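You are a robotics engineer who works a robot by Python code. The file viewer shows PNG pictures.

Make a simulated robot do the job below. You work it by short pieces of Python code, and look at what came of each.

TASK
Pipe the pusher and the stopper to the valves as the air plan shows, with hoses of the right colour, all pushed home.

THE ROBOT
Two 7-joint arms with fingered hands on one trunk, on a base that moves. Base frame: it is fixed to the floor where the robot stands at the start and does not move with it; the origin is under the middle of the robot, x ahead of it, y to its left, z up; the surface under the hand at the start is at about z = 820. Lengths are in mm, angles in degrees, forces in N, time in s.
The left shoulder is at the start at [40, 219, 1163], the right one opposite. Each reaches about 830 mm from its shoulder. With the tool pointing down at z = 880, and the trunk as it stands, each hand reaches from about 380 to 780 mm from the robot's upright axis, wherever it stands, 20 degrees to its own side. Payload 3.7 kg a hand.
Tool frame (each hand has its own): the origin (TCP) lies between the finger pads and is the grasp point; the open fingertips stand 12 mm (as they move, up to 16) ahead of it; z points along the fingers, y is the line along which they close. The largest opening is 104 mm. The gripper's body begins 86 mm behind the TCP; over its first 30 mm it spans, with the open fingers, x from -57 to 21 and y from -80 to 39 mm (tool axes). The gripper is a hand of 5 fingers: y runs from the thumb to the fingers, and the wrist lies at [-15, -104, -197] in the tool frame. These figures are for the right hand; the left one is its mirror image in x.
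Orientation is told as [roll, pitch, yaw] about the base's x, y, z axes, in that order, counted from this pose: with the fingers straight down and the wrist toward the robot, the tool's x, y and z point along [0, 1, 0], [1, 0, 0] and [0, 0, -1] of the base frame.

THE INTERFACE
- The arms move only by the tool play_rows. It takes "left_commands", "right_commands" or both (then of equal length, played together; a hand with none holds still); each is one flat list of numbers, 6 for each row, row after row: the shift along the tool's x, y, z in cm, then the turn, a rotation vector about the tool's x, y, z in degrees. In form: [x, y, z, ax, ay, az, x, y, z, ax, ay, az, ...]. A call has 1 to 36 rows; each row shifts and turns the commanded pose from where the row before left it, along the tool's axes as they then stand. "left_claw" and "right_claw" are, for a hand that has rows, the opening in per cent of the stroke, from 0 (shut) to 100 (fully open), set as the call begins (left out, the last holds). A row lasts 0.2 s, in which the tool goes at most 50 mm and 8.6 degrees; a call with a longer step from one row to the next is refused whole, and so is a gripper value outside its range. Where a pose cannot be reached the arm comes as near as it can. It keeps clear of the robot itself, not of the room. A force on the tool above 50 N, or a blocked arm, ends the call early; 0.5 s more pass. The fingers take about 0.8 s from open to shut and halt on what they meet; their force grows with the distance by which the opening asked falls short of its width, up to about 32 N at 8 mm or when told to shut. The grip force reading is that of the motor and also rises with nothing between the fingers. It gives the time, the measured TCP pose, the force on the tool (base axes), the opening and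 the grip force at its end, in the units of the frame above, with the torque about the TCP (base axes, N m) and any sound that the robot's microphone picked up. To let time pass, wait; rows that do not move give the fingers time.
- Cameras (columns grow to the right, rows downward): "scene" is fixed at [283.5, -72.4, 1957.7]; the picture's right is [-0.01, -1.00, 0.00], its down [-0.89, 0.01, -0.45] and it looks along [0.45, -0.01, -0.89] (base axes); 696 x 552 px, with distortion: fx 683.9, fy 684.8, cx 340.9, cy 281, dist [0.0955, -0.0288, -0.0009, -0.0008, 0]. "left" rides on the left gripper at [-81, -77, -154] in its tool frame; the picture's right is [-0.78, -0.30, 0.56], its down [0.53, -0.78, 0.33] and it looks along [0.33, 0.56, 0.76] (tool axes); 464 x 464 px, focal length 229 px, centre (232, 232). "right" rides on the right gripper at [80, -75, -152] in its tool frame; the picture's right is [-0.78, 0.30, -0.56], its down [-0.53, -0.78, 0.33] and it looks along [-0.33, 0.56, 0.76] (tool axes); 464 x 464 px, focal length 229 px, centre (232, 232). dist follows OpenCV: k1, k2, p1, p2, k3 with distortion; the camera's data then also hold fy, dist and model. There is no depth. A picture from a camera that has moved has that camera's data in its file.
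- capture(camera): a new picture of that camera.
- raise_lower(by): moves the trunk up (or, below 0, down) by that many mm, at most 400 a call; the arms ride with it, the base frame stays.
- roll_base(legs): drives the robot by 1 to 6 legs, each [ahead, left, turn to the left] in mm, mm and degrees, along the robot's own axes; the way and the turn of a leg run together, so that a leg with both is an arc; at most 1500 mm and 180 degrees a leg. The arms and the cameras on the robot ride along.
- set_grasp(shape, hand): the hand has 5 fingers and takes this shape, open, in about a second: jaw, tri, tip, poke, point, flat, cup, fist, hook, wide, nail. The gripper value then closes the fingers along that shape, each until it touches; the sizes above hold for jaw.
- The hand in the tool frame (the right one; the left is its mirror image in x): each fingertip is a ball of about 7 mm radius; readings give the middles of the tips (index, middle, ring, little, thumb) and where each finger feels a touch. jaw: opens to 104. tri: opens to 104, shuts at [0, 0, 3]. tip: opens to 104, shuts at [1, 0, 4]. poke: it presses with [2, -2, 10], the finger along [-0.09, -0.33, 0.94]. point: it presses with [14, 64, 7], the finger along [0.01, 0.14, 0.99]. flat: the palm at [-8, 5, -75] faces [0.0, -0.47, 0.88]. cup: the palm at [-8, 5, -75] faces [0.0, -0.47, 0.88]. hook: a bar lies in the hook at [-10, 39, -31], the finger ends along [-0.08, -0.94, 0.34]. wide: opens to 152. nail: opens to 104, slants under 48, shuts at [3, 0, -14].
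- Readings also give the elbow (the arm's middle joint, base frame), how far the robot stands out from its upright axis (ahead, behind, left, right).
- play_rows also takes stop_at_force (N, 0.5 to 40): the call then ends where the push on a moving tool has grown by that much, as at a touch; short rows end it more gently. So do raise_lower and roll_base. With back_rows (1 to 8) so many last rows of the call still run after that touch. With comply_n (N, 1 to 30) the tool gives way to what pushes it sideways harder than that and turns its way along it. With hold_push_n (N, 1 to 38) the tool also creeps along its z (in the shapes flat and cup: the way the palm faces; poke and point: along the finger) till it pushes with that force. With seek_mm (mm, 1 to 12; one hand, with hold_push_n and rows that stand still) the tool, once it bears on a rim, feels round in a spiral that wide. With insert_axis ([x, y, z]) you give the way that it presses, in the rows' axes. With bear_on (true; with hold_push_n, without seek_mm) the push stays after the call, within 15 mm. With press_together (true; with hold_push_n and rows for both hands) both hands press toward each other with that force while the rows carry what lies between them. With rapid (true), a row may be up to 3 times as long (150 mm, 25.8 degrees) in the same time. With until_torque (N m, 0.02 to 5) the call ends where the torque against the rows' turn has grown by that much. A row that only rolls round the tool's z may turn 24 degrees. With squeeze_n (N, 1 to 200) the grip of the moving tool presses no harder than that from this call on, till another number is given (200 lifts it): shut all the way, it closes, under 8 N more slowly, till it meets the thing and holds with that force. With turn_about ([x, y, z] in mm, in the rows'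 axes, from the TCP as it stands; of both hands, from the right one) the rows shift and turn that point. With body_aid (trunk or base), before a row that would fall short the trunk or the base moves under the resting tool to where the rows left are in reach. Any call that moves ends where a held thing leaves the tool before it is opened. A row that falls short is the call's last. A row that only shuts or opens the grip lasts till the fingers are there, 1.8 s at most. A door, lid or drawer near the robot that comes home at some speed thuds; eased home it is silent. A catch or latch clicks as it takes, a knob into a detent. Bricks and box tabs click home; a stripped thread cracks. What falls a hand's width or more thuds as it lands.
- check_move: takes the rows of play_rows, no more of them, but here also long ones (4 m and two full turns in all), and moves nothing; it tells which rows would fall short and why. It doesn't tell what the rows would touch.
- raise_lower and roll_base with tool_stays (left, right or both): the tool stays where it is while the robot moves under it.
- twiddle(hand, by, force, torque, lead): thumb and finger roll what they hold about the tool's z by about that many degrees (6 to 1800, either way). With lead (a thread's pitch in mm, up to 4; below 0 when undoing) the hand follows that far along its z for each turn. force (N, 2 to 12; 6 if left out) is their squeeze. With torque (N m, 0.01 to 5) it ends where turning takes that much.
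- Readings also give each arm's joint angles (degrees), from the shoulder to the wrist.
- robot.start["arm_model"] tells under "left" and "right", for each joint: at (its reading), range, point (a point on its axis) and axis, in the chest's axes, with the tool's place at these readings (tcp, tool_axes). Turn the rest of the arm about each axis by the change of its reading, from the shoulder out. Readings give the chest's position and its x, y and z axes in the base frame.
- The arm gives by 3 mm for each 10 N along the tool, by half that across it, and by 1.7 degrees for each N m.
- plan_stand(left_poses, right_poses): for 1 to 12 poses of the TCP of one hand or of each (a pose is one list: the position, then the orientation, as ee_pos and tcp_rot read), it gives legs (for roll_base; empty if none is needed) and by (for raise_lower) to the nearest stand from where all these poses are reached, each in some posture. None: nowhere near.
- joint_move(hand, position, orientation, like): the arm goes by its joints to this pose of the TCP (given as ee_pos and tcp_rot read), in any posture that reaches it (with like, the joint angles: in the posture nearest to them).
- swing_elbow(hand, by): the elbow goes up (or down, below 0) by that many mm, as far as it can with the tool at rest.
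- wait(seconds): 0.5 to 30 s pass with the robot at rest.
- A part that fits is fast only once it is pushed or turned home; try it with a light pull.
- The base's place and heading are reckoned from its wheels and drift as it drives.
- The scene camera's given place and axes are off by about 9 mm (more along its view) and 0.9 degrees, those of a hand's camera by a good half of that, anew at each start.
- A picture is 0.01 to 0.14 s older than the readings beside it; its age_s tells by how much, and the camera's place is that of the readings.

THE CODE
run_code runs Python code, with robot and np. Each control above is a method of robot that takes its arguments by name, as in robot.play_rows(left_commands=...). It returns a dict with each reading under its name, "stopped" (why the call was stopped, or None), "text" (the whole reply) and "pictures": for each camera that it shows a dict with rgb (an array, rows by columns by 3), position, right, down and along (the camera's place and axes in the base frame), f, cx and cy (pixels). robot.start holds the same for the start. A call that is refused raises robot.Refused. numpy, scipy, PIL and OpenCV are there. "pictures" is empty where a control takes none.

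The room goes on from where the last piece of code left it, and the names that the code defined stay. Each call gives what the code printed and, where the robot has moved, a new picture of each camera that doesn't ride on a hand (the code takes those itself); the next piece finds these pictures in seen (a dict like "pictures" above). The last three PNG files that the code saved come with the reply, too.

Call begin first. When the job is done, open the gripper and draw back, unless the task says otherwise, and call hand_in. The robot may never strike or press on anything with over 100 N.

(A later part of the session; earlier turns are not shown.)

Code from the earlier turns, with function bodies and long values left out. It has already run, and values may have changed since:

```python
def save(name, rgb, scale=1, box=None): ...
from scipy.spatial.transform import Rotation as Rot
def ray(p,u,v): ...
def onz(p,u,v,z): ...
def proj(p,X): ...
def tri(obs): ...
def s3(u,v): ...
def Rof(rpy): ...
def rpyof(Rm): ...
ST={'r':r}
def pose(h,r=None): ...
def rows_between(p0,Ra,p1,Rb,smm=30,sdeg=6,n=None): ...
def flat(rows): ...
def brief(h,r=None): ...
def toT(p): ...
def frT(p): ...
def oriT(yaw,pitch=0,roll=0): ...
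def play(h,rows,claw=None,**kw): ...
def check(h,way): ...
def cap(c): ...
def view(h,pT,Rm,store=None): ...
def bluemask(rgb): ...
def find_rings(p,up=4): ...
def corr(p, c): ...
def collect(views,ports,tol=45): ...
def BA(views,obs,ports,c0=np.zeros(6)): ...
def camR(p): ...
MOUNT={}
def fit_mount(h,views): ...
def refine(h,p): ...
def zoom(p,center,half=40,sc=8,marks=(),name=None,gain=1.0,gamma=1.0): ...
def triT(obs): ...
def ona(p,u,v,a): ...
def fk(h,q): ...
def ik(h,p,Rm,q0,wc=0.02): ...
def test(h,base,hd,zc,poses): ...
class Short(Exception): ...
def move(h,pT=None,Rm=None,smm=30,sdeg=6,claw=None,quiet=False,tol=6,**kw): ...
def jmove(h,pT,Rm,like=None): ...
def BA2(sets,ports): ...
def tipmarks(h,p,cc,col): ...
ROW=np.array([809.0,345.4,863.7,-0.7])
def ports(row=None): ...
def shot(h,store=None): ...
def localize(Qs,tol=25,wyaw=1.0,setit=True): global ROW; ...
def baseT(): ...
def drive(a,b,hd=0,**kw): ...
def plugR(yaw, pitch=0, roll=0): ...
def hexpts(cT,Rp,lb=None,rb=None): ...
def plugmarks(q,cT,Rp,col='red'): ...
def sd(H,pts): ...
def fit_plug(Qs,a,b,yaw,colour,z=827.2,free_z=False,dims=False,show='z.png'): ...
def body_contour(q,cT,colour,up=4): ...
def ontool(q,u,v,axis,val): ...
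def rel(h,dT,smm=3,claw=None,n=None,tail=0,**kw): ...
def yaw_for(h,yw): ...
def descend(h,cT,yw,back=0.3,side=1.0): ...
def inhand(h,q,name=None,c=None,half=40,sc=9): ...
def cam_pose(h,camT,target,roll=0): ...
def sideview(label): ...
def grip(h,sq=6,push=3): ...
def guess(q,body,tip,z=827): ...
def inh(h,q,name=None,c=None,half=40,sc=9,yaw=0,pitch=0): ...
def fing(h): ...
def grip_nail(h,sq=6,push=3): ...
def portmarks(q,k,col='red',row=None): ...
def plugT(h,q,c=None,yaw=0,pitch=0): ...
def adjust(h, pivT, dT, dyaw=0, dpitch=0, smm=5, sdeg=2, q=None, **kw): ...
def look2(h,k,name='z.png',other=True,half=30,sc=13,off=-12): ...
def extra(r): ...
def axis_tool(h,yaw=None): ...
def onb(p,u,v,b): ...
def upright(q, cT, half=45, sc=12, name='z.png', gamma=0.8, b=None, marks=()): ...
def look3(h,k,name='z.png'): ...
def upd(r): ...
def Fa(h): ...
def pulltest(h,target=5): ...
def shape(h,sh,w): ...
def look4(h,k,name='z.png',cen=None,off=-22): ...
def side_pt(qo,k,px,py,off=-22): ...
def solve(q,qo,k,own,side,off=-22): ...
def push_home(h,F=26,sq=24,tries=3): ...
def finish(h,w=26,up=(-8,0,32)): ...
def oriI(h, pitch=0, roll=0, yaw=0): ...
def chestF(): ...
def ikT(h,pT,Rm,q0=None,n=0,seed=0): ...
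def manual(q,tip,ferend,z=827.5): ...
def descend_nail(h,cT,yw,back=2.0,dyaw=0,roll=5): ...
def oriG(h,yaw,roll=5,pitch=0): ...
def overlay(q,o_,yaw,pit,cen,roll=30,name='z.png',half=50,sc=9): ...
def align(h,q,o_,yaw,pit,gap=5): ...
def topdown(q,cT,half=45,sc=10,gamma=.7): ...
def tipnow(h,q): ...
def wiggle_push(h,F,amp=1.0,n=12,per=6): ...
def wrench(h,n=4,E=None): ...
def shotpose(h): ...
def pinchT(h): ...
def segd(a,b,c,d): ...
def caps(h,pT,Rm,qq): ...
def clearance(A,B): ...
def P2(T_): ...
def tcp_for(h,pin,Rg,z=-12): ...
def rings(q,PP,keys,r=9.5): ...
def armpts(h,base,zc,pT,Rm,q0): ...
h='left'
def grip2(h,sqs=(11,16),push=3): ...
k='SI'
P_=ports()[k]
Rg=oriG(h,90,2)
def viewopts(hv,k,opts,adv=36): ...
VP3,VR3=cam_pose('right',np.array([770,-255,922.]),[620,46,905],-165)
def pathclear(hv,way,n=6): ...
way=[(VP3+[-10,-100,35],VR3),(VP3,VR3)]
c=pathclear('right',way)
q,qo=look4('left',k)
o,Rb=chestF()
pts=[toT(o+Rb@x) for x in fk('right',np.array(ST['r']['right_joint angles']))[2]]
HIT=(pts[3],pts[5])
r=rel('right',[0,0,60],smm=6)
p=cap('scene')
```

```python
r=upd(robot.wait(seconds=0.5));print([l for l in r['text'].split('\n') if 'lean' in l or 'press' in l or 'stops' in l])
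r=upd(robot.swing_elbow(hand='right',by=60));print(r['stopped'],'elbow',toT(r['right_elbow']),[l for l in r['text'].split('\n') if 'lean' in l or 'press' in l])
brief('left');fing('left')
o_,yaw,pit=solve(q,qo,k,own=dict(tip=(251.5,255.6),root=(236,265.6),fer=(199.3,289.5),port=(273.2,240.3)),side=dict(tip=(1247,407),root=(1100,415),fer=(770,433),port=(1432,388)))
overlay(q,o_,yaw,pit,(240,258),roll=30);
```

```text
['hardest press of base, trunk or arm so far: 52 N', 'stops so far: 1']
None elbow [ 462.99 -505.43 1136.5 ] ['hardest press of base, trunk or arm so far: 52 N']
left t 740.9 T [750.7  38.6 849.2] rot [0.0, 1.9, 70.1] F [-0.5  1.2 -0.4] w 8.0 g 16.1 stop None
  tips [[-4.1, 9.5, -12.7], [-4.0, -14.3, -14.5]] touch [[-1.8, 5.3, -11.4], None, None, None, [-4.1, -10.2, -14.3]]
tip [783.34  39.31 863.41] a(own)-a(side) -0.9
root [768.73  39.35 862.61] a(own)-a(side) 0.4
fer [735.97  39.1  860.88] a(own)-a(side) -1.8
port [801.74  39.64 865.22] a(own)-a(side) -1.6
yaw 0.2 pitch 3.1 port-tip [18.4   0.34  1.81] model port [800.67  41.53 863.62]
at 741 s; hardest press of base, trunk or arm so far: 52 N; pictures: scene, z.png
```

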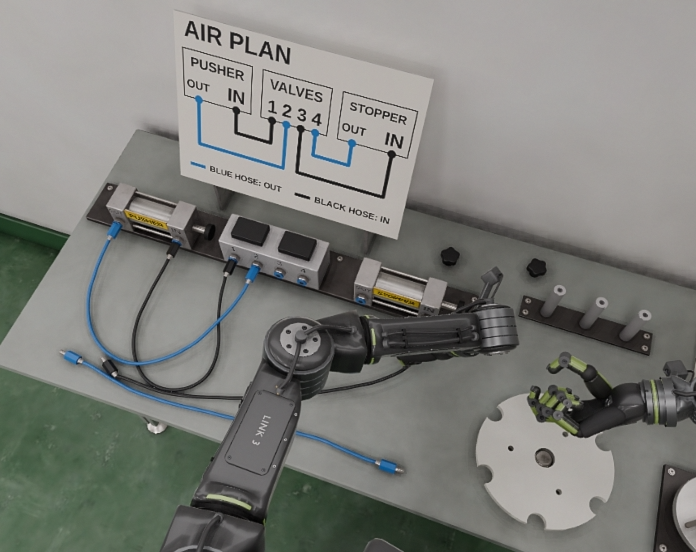

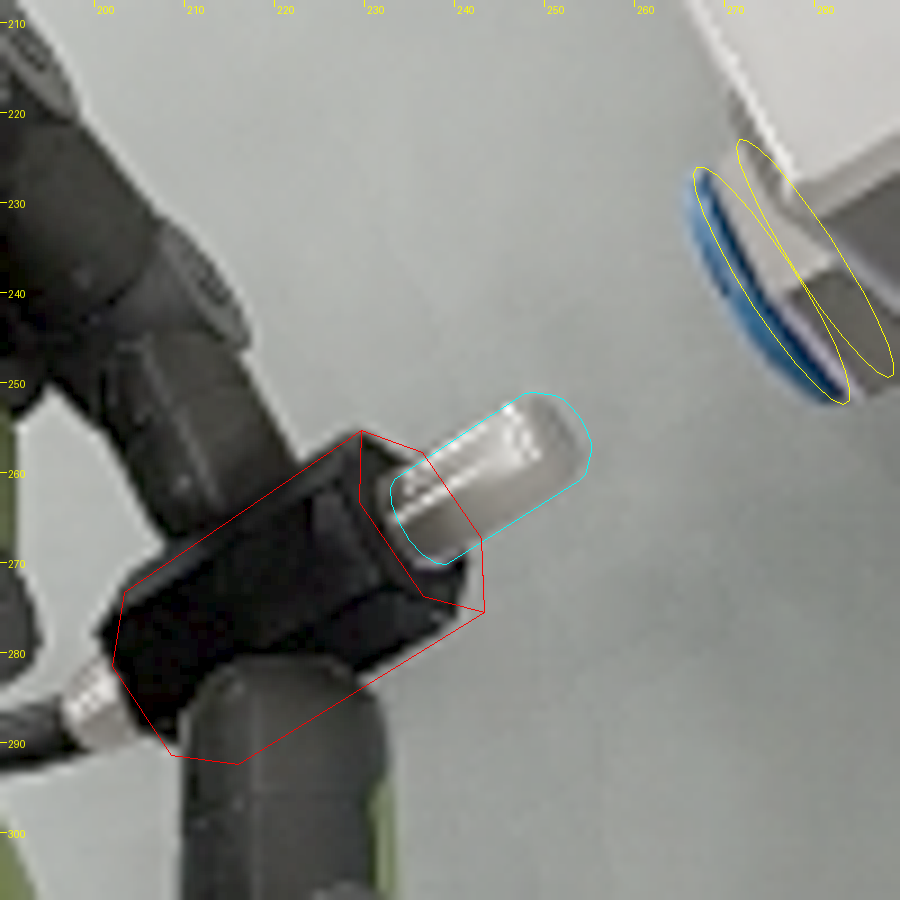

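```python
o_['tip'][0]-=0.9;o_['port'][0]-=1.6
tipL=q['R'].T@(frT(o_['tip'])-q['tcp'])
q2=shot(h);o_['tip']=toT(q2['tcp']+q2['R']@tipL);print(o_['tip'],o_['port'])
overlay(q2,o_,yaw,pit,(245,255),roll=30);
```

```text
[783.77  37.94 864.45] [800.14  39.64 865.22]
at 741 s; hardest press of base, trunk or arm so far: 52 N; pictures: scene, z.png
```

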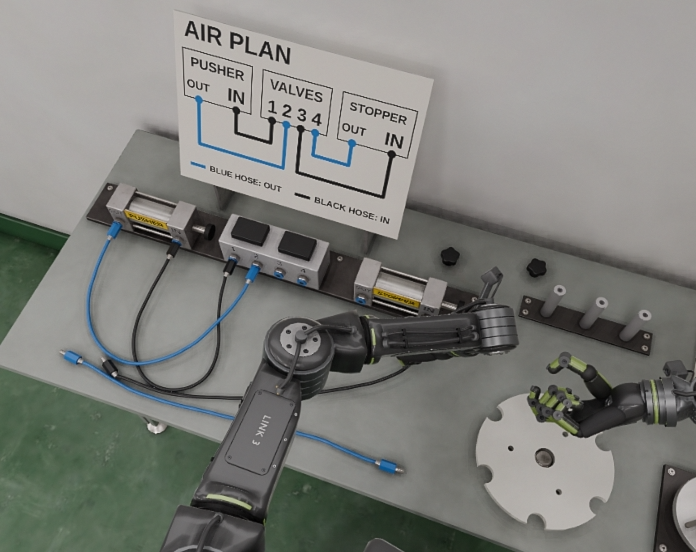

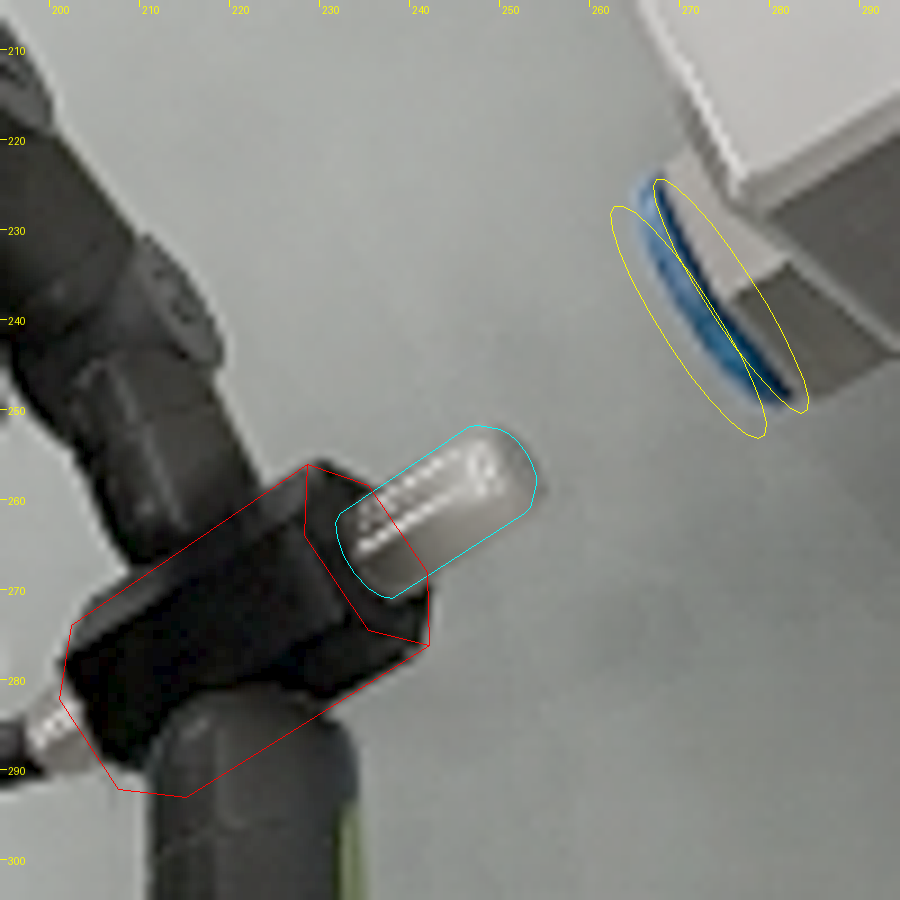

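```python
o_['port']=toT(onz(q2,273.7,237.5,865.2));print(o_['port'])
align(h,q2,o_,yaw,pit,gap=6)
q,qo=look4(h,k);tipnow(h,q)
o2=dict(o_);o2['tip']=toT(q['tcp']+q['R']@ST['tipL']);overlay(q,o2,ROW[3],0,(240,258),roll=30,name='y.png');
```

```text
[802.36  40.21 865.2 ]
left t 742.6 T [761.8  42.6 851.7] rot [2.9, 2.1, 70.0] F [-0.9  1.2  0.2] w 8.4 g 16.0 stop None
left t 743.2 T [761.8  42.5 851.6] rot [2.9, 2.1, 69.9] F [-0.6  0.2 -0.3] w 8.4 g 15.4 stop None
  tips [[-2.9, 10.2, -13.4], [-5.6, -14.3, -15.0]] touch [[-2.6, 5.3, -12.4], None, None, None, [-3.8, -9.0, -13.6]]
   tip-port [-6.06  1.4   0.31]
at 743 s; hardest press of base, trunk or arm so far: 52 N; pictures: scene, z.png, y.png
```

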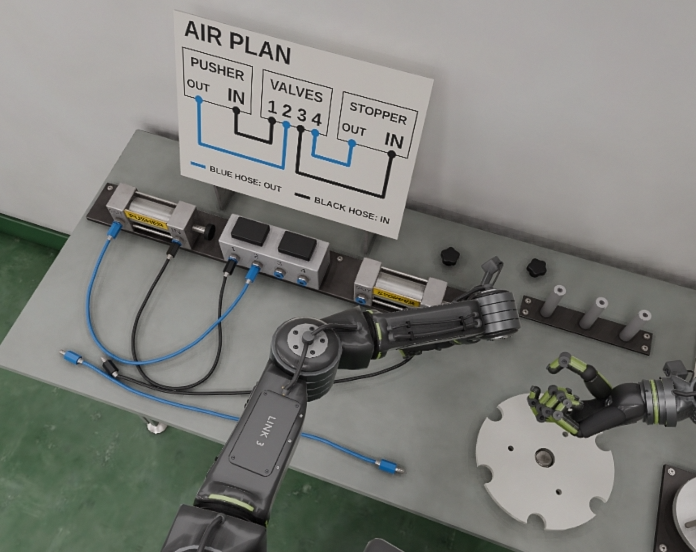

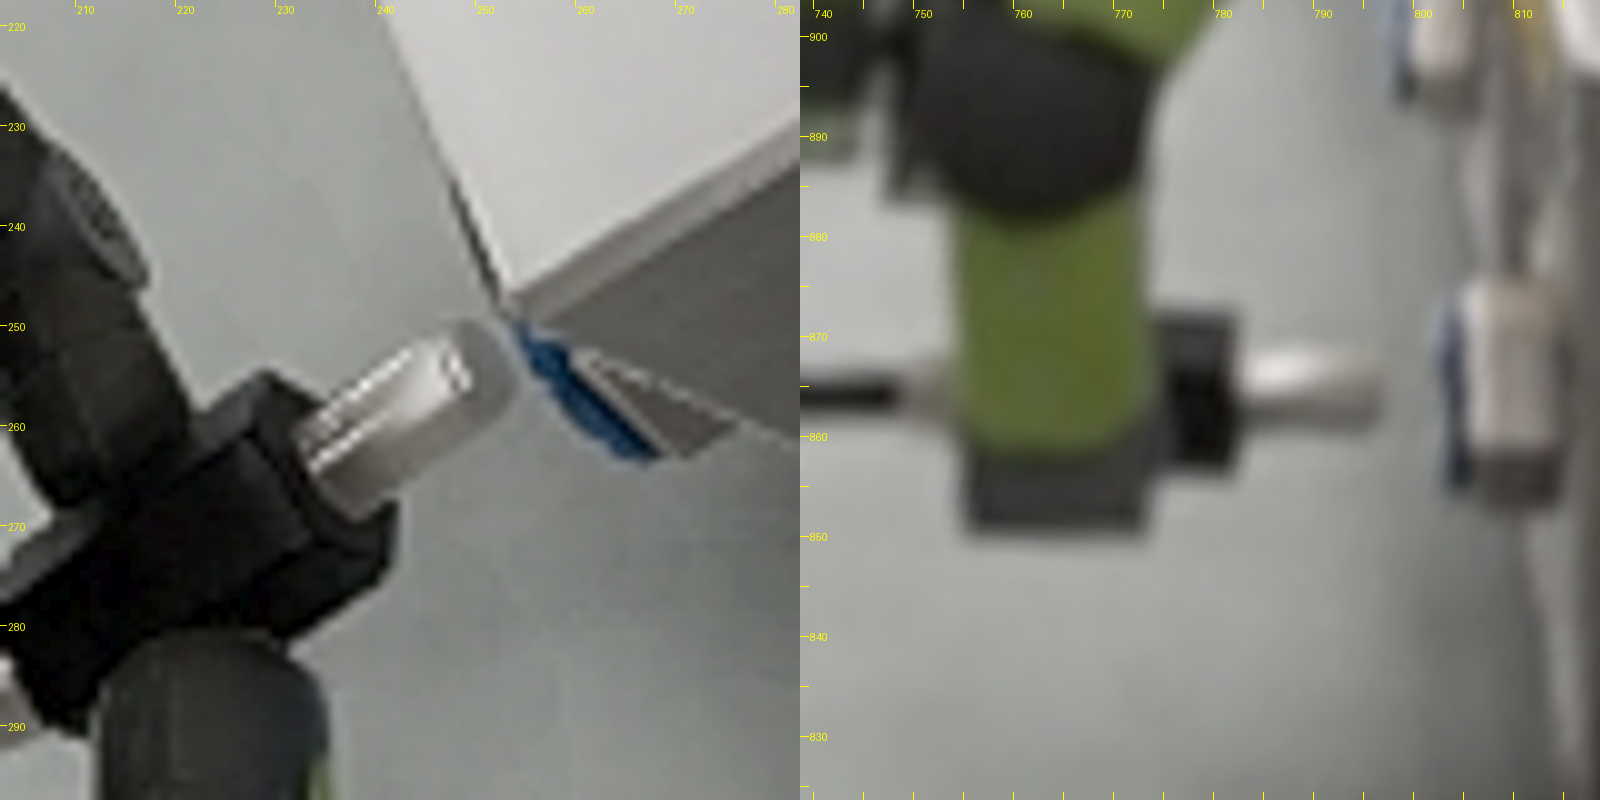

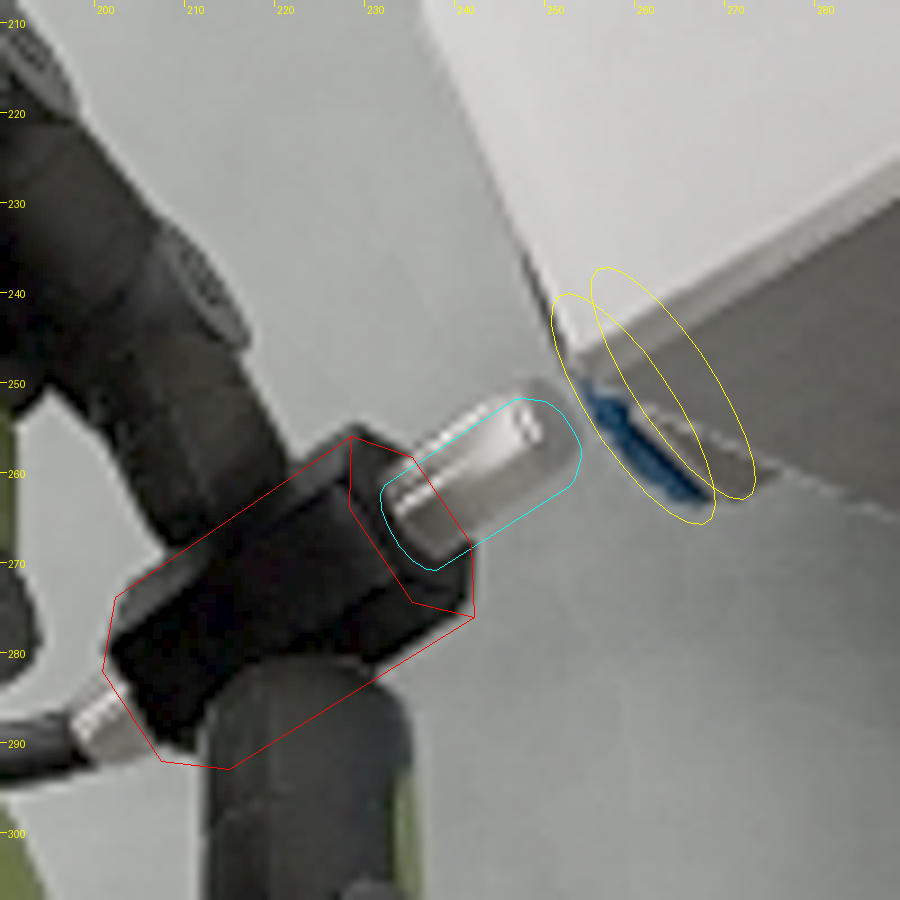

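```python
ST['tipL']=q['R'].T@(onz(q,251.8,253.8,865.2)-q['tcp']);ST['port']=toT(onz(q,259.7,250.7,865.0));e=tipnow(h,q)
r=adjust(h,toT(q['tcp']+q['R']@ST['tipL']),[0,-e[1],-0.3],dyaw=-1.5,q=q)
q=shot(h);tipnow(h,q)
r=rel(h,[17,-0.1,0],smm=1,stop_at_force=5)
q,qo=look4(h,k);tipnow(h,q);wrench(h,2)
```

```text
tip-port [-5.8   1.13  0.2 ]
left t 743.6 T [762.8  42.9 851.8] rot [2.9, 1.9, 68.3] F [ 0.  -0.1  0.2] w 8.4 g 16.6 stop None
   tip-port [-5.85 -2.03  0.37]
left t 747.7 T [772.9  39.8 849.5] rot [2.9, 1.9, 68.4] F [ 0.3  1.1 -0.1] w 8.0 g 15.9 stop stopped in row 15 (left hand): the force on the tool changed by as much as was asked; the commanded pose now lies on the row's line, as far along as the tool got
left t 748.2 T [772.7  40.1 850.1] rot [2.9, 1.9, 68.4] F [-1.6  0.7 -0.1] w 8.0 g 15.8 stop None
  tips [[-2.9, 10.2, -13.4], [-3.5, -13.7, -15.4]] touch [[-1.5, 5.6, -12.9], None, None, None, [-3.0, -9.4, -14.2]]
   tip-port [ 4.51 -2.13 -0.15]
  F [-3.01  0.69  0.06] T_tcp [ 0.01 -0.06 -0.01] M at stem [ 0.02 -0.01 -0.03] arm [32.58 -1.15 13.77]
at 749 s; hardest press of base, trunk or arm so far: 52 N; pictures: scene, z.png
```

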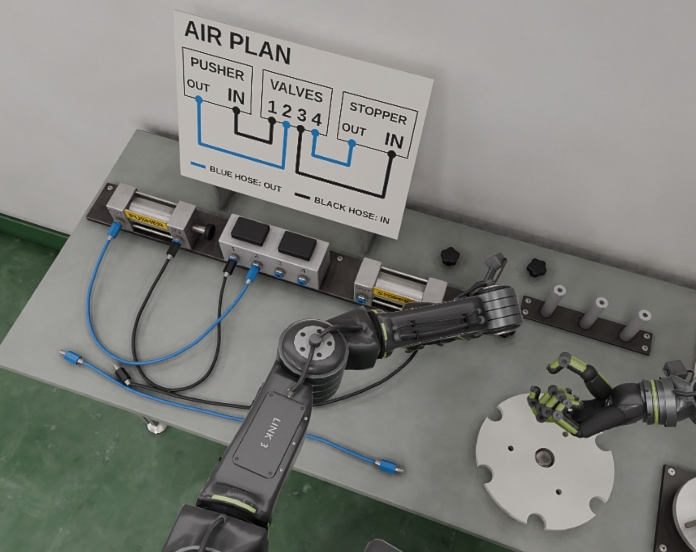

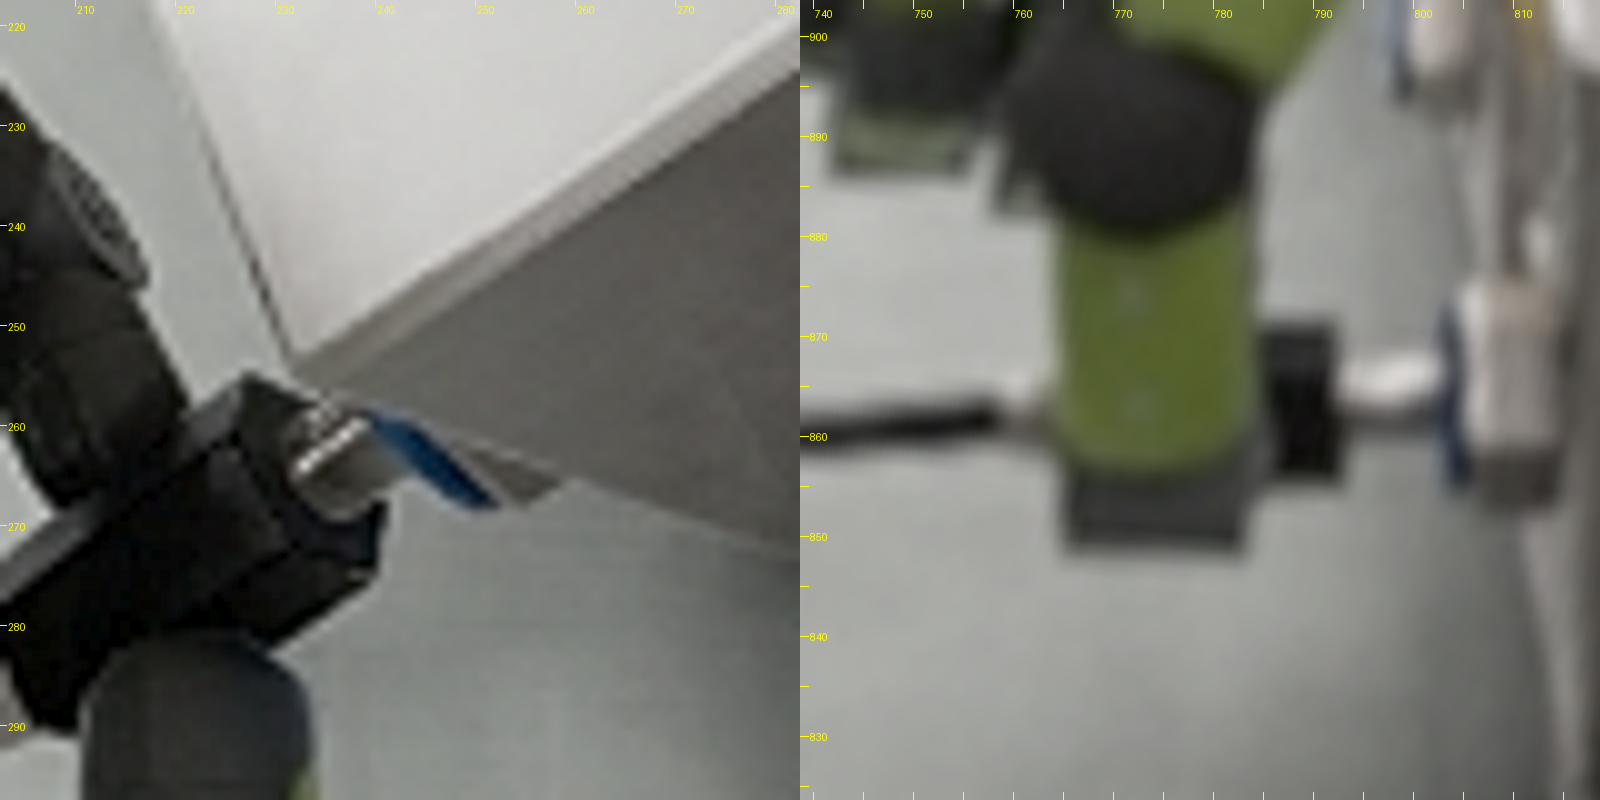

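```python
rel(h,[0,1.5,0.5],smm=1,tail=1)
play(h,[[0]*6]*2,0,squeeze_n=20)
r=play(h,[[0]*6]*8,hold_push_n=12,insert_axis=axis_tool(h));brief(h);fing(h)
q,qo=look4(h,k);tipnow(h,q);wrench(h,2)
```

```text
left t 749.8 T [772.8  41.5 852.5] rot [3.0, 2.0, 68.5] F [-2.   0.  -1.4] w 7.9 g 15.6 stop None
left t 752.3 T [777.4  43.5 851. ] rot [3.0, 2.0, 68.5] F [-7.3  1.  -0. ] w 7.8 g 20.2 stop None
  tips [[-4.3, 9.7, -14.3], [-2.0, -13.7, -14.8]] touch [[-4.2, 5.9, -13.6], None, None, None, [-2.0, -8.8, -14.3]]
left t 752.8 T [777.4  43.5 851. ] rot [3.0, 2.0, 68.5] F [-10.6   1.2   0.9] w 7.8 g 19.9 stop None
  tips [[-4.3, 9.7, -14.3], [-2.0, -13.7, -14.8]] touch [[-4.2, 6.4, -13.8], None, None, None, [-1.8, -9.1, -13.5]]
   tip-port [ 9.26 -1.47 -0.36]
  F [-10.61   1.02   0.54] T_tcp [-0.03 -0.14  0.01] M at stem [-0.01  0.03 -0.  ] arm [27.82 -1.62 14.13]
at 754 s; hardest press of base, trunk or arm so far: 52 N; pictures: scene, z.png
```

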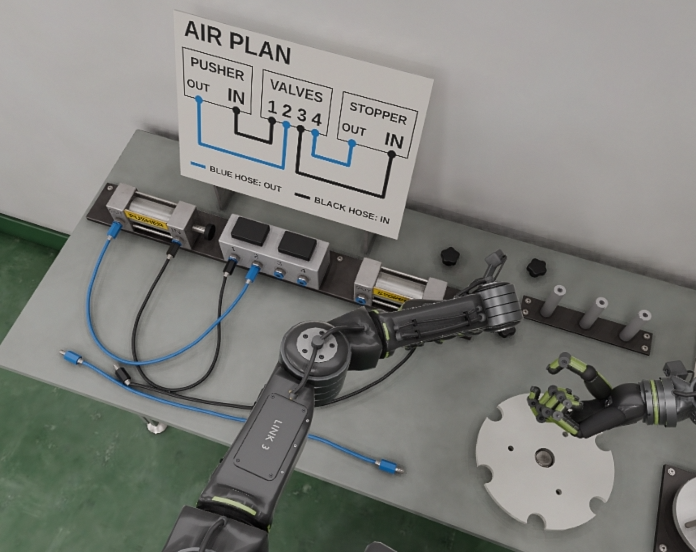

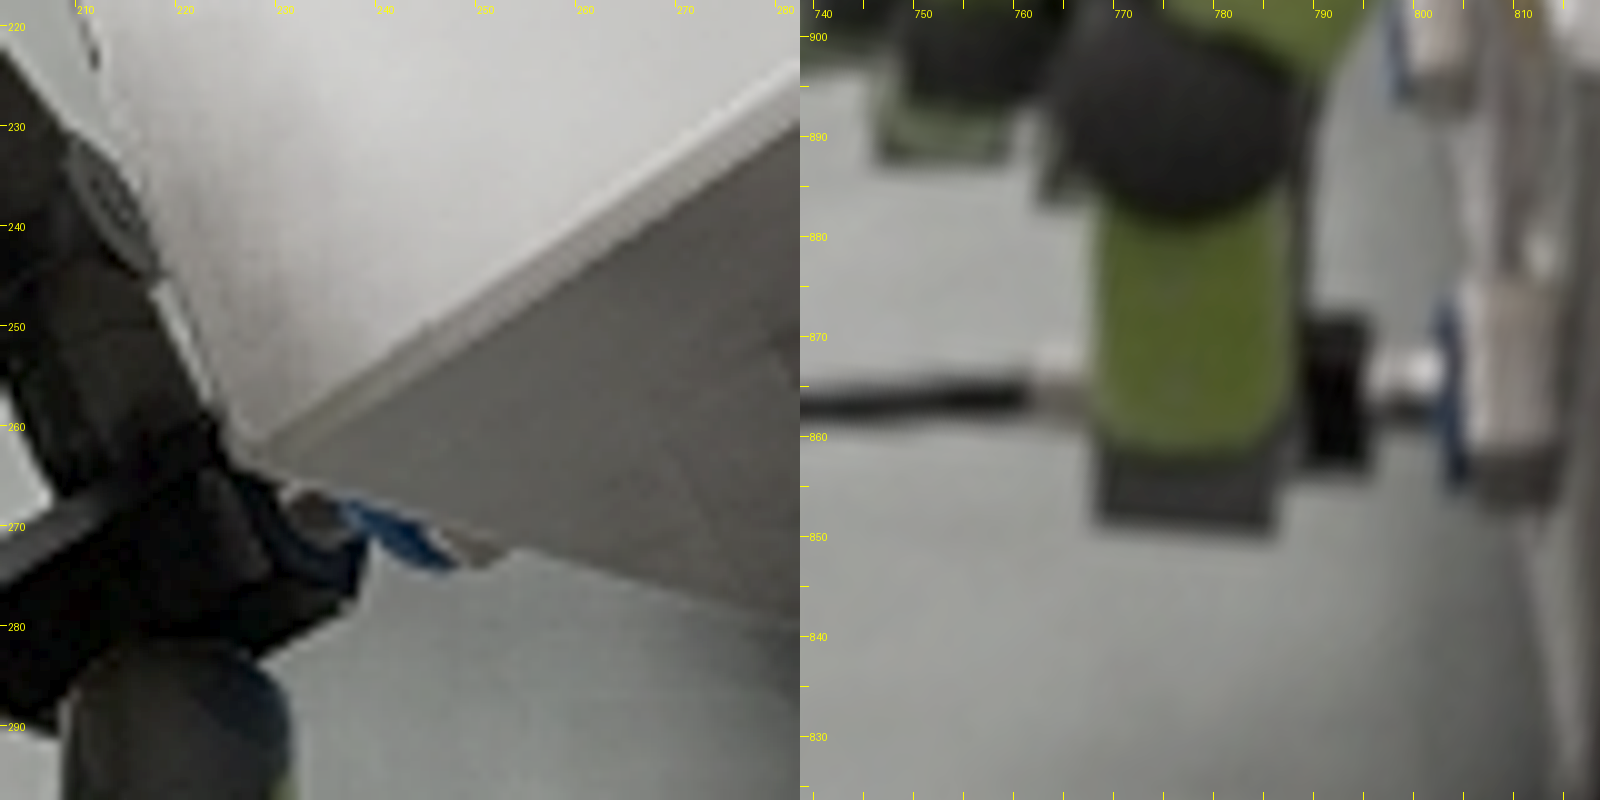

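```python
ok=push_home(h,F=26,sq=24,tries=2);print('home',ok)
q,qo=look4(h,k);tipnow(h,q);wrench(h,2)
```

```text
HEARD>> snap
left t 756.7 T [788.2  40.5 850.4] rot [3.1, 2.0, 68.6] F [-18.6  -0.1   0.6] w 7.3 g 24.1 stop None
  tips [[-2.6, 10.1, -12.4], [1.5, -12.8, -14.9]] touch [[-3.0, 6.7, -14.7], None, None, None, [0.9, -8.2, -14.8]]
home True
left t 757.2 T [788.2  40.5 850.3] rot [3.1, 2.0, 68.6] F [-23.7  -0.1   0.9] w 7.3 g 24.2 stop None
  tips [[-2.6, 10.1, -12.4], [1.5, -12.8, -14.9]] touch [[-3.4, 5.4, -14.2], None, None, None, [0.8, -8.2, -14.3]]
   tip-port [19.34 -1.48 -0.39]
  F [-23.54   0.22   0.78] T_tcp [ 0.02 -0.36  0.07] M at stem [ 0.02 -0.02  0.11] arm [17.74 -1.81 14.  ]
at 758 s; hardest press of base, trunk or arm so far: 52 N; pictures: scene, z.png
```

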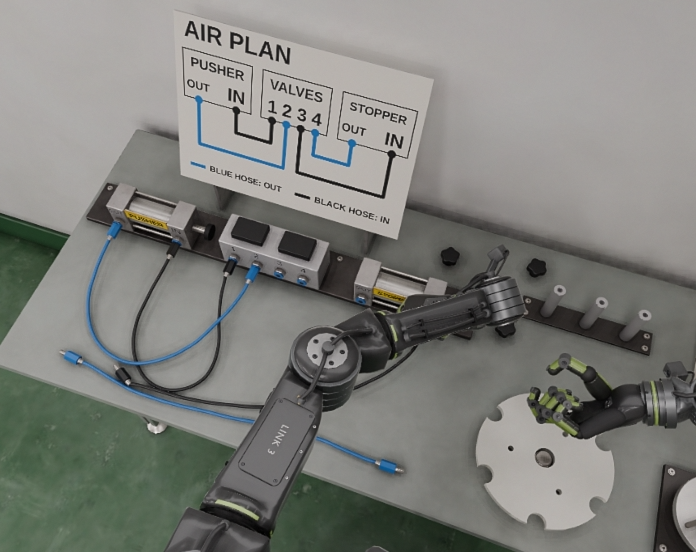

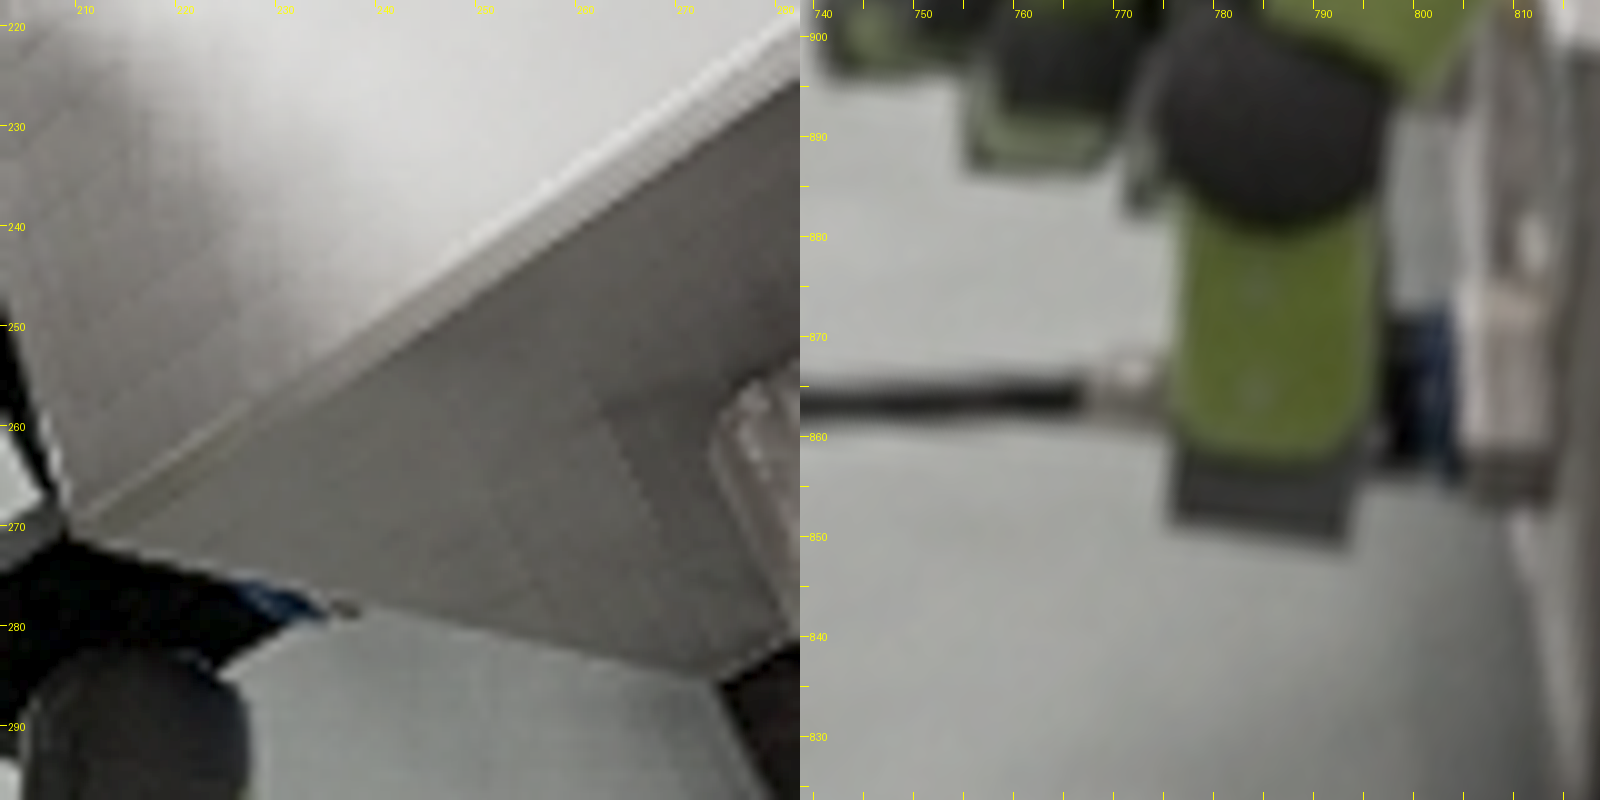

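```python
rel(h,[-8,0,0],smm=1,tail=2)
finish(h,w=26,up=(-10,0,34))
move(h,[690,60,930],oriG(h,60,0),smm=12)
q=shot(h);save('l.png',q['rgb'],2)
move(h,[590,50,940],oriG(h,0,0),smm=15)
q=shot(h);save('m.png',q['rgb'],2)
```

```text
left t 760.3 T [785.2  42.5 851.2] rot [2.9, 2.1, 68.5] F [-9.  -2.2 -0.2] w 7.2 g 23.6 stop None
left t 761.4 T [784.7  42.4 851.1] rot [2.9, 2.1, 68.5] F [-4.1 -1.5  0.3] w 7.3 g 23.7 stop None
left t 762.3 T [784.6  41.1 850.1] rot [2.8, 2.2, 68.4] F [-0.5 -2.2 -0.3] w 7.3 g 23.6 stop None
left t 763.2 T [784.7  41.3 850.1] rot [2.8, 2.2, 68.5] F [ 0.6 -3.3  0. ] w 7.2 g 24.2 stop None
left t 764.1 T [784.5  41.4 850.1] rot [2.8, 2.2, 68.5] F [ 2.6 -2.8 -0.6] w 7.2 g 23.8 stop None
left t 765.0 T [784.4  41.4 850.2] rot [2.8, 2.2, 68.5] F [ 4.9 -2.3 -1.2] w 7.2 g 24.1 stop None
left t 765.9 T [784.9  41.8 850.7] rot [2.8, 2.2, 68.4] F [ 8.2 -3.3 -1. ] w 7.2 g 24.2 stop None
  tips [[-2.7, 10.1, -14.3], [-1.2, -12.4, -15.0]] touch [[-2.7, 5.6, -13.0], None, None, None, [-1.4, -9.1, -14.9]]
left t 766.6 T [785.1  41.7 850.7] rot [2.9, 2.1, 68.4] F [ 4.2 -2.6 -1.3] w 7.2 g 23.5 stop None
left t 769.2 T [785.3  41.4 850.1] rot [3.1, 2.0, 68.6] F [ 0.4 -0.2  0.1] w 26.8 g 0.1 stop None
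  tips [[-2.5, 20.8, -13.5], [-2.2, -20.9, -15.2]] touch None
left t 771.2 T [772.7  42.7 886.1] rot [2.8, 2.0, 68.5] F [ 0.4  1.2 -0.3] w 26.8 g 0.1 stop None
left t 773.3 T [689.1  60.3 930.2] rot [0.1, -0.1, 40.0] F [-0.6 -0.6 -0.3] w 26.8 g 0.0 stop None
left t 776.5 T [590.8  52.1 940.1] rot [0.3, 0.0, -19.8] F [ 0.1 -0.4 -0.9] w 26.8 g 0.1 stop None
at 777 s; hardest press of base, trunk or arm so far: 52 N; pictures: scene, l.png, m.png
```

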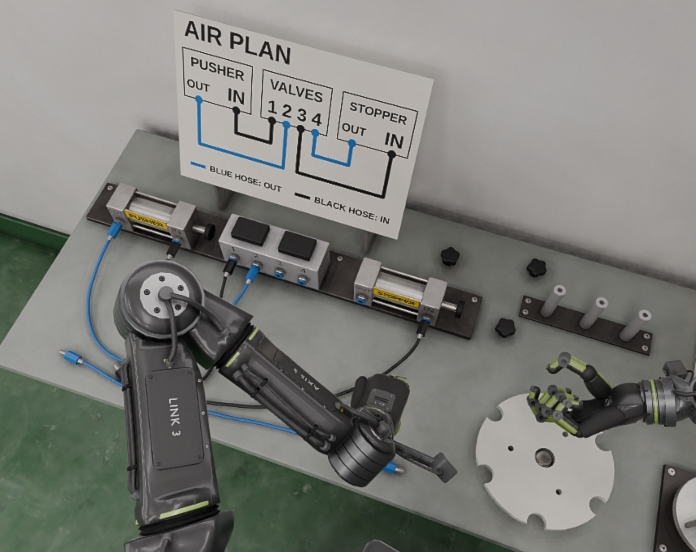

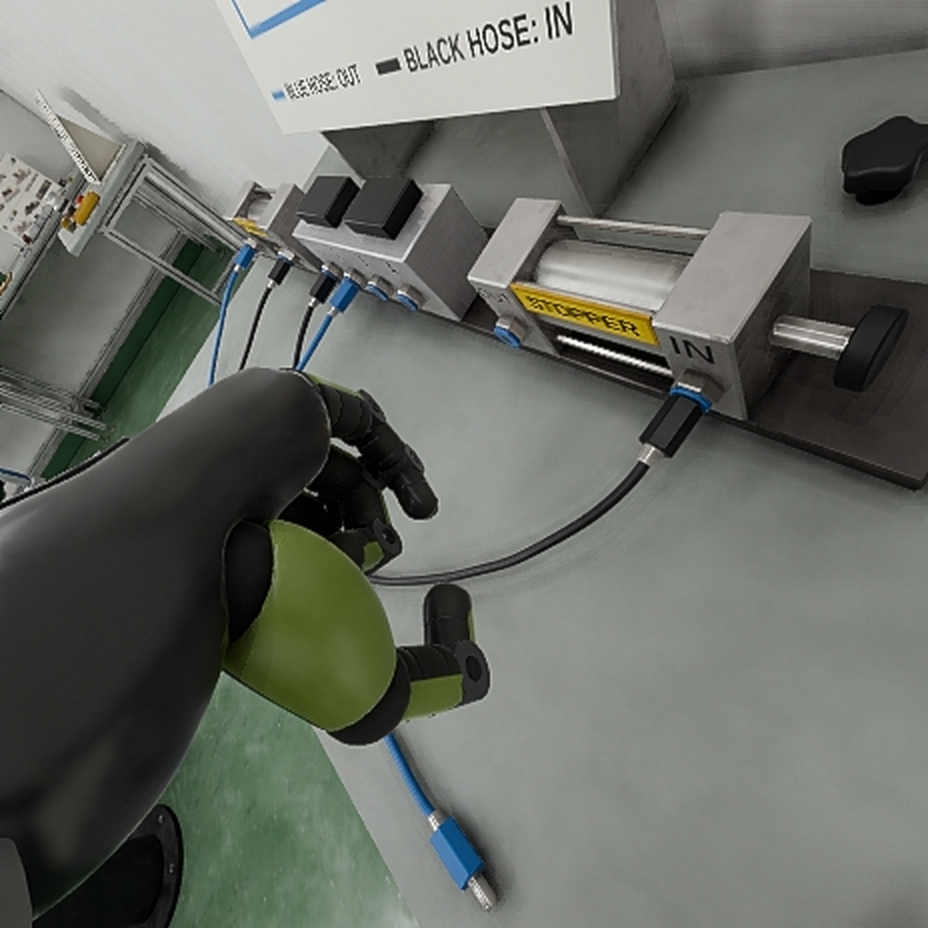

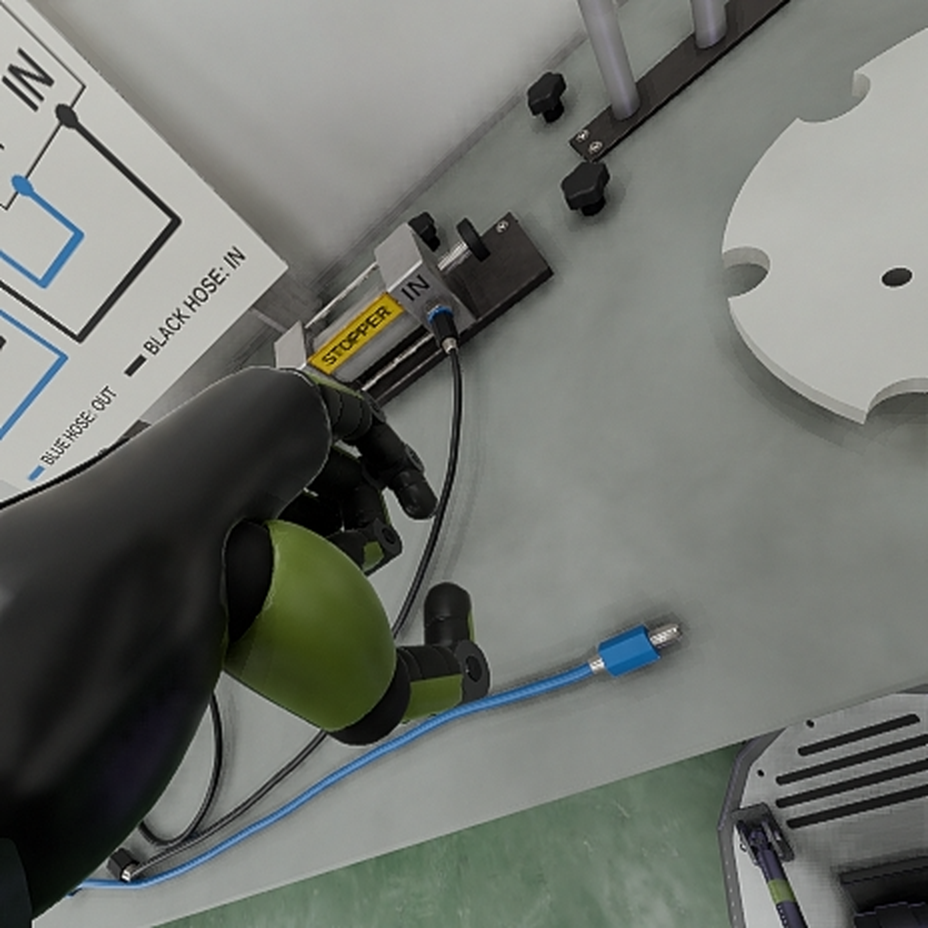

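```python
cD,ywD=manual(q,(339.5,315.5),(295,333.5))
Qv=[]
for pT,yw in [([600,60,1000],-70),([660,80,1000],-85)]:
    print([ (round(m),np.round(qq)) for m,qq,e in ikT(h,pT,oriG(h,yw,0))])
pathclear('left',[([600,60,1000],oriG(h,-70,0))])
```

```text
len 48.66040684562638 [549.8   31.71 827.5 ] -91.52517175753182
[(17, array([ 107.,   57., -106.,  127.,   96.,  -46.,   -1.]))]
[(37, array([ 103.,   52., -104.,  107.,  119.,  -53.,  -39.]))]
clear [141, 134, 128, 124, 120, 118] last elbow [ 462.  428. 1148.]
at 777 s; hardest press of base, trunk or arm so far: 52 N; pictures: none, as the robot has not moved
```

```python
move(h,[600,60,1000],oriG(h,-70,0),smm=15)
q=shot(h,Qv);save('l.png',q['rgb'],2)
move(h,[690,80,1000],oriG(h,-90,0),smm=15)
q=shot(h,Qv);save('m.png',q['rgb'],2)
```

```text
left t 779.8 T [ 601.    58.  1000.1] rot [-0.3, -0.5, -90.3] F [ 0.6 -0.4 -0.7] w 26.8 g 0.3 stop None
left t 782.1 T [ 690.7   79.4 1000.9] rot [0.0, 0.3, -110.3] F [-0.1 -0.6 -0.3] w 26.8 g 0.1 stop None
at 783 s; hardest press of base, trunk or arm so far: 52 N; pictures: scene, l.png, m.png
```

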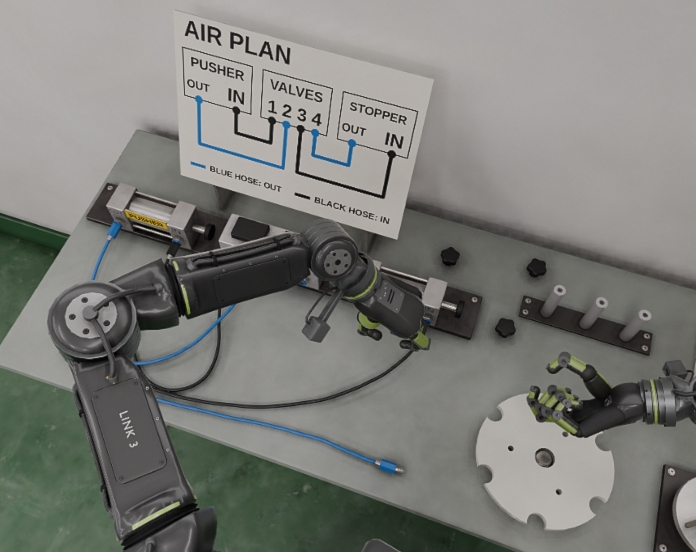

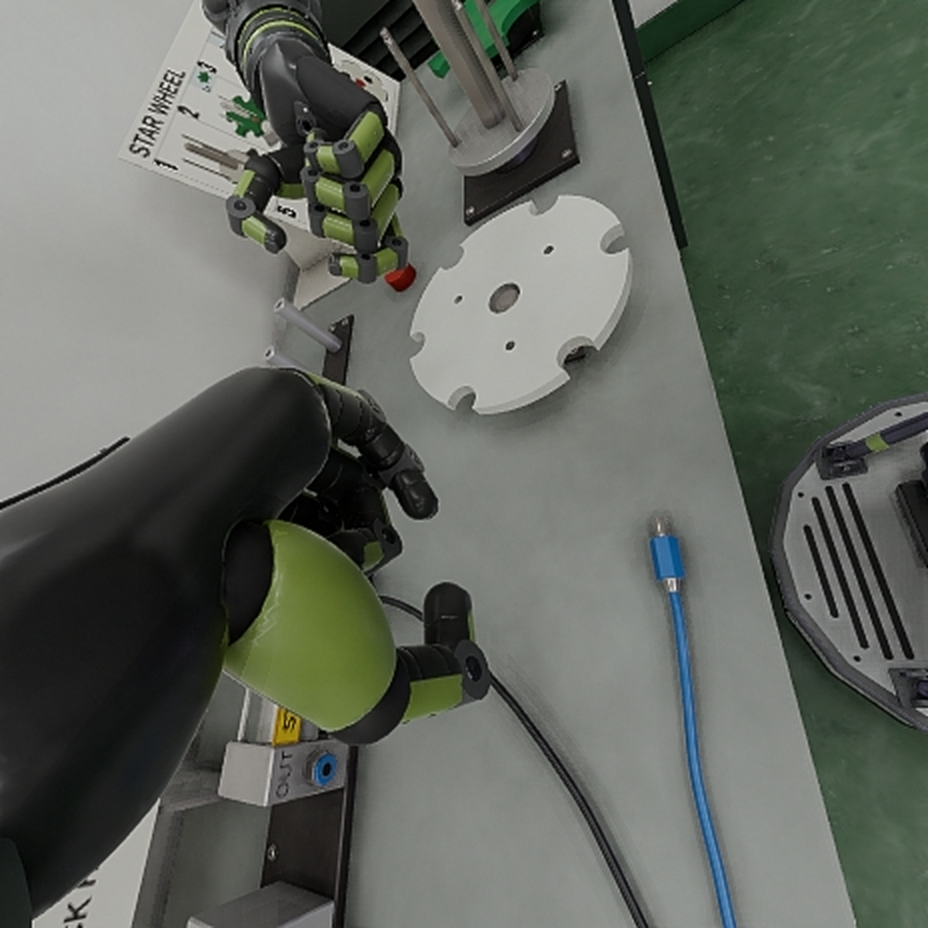

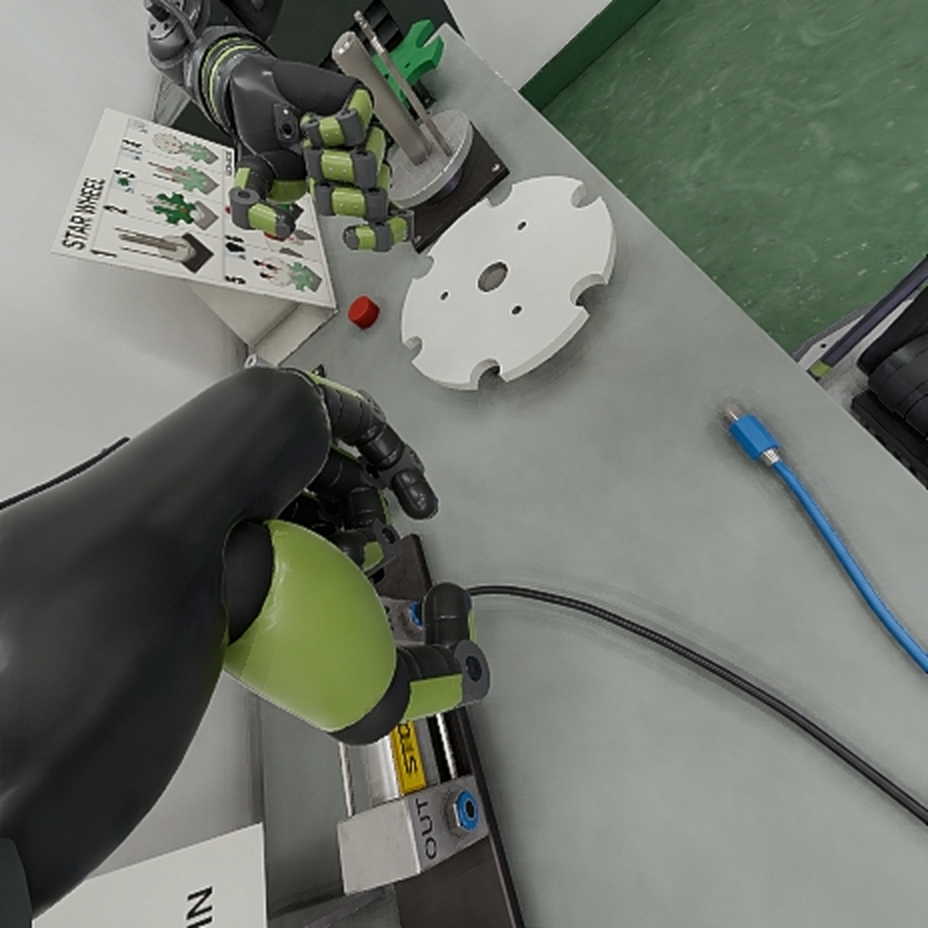

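```python
def tri2(qa,ua,qb,ub):
    o1,d1=ray(qa,*ua);o2,d2=ray(qb,*ub);t=np.linalg.lstsq(np.array([d1,-d2]).T,o2-o1,rcond=None)[0]
    return toT((o1+t[0]*d1+o2+t[1]*d2)/2),np.linalg.norm(o1+t[0]*d1-o2-t[1]*d2)
def ontop(qa,u,B):
    o,d=ray(qa,*u);o,d=toT(o),toT(d);t=((B[:2]-o[:2])@d[:2])/(d[:2]@d[:2]);return o+t*d
B,e=tri2(Qv[0],(245.5,60),Qv[1],(208.5,78.5));print('spindle foot',B,e,'top',ontop(Qv[1],(172.5,21.5),B))
B2,e=tri2(Qv[0],(259,63.5),Qv[1],(224,76));print('stud foot',B2,e,'top',ontop(Qv[1],(179,8),B2),ontop(Qv[0],(228.5,1.5),B2))
print(HIT)
move(h,[600,50,960],oriG(h,-30,0),smm=15)
move(h,[cD[0]+4,cD[1]+8,890],oriG(h,yaw_for(h,ywD),5),smm=12)
q=shot(h);cD,ywD=fit_plug([q],cD[0],cD[1],ywD,'blue');print(ST['r']['left_joint angles'])
```

```text
spindle foot [ 634.47 -459.56  868.54] 2.4006933044799865 top [ 625.9  -459.78  994.68]
stud foot [ 602.66 -409.78  871.5 ] 1.528812369520503 top [ 602.52 -409.78 1012.07] [ 601.79 -409.95  984.23]
(array([ 449.94, -481.04, 1052.66]), array([ 708.59, -344.8 , 1027.17]))
left t 785.4 T [597.8  50.3 959.9] rot [0.0, 0.1, -50.3] F [ 0.2  0.2 -1. ] w 26.8 g 0.0 stop None
left t 787.3 T [554.5  38.1 888.5] rot [-0.1, 4.9, -20.9] F [-0.5  0.1 -0.8] w 26.8 g 0.1 stop None
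plug a,b,yaw,z,L,R,pitch [550.04  32.42 -91.54 827.2   25.34   8.59  -0.  ] rms 0.31
[93.9, 30.3, -116.9, 140.5, 42.5, -85.5, 117.9]
at 788 s; hardest press of base, trunk or arm so far: 52 N; pictures: scene, z.png
```

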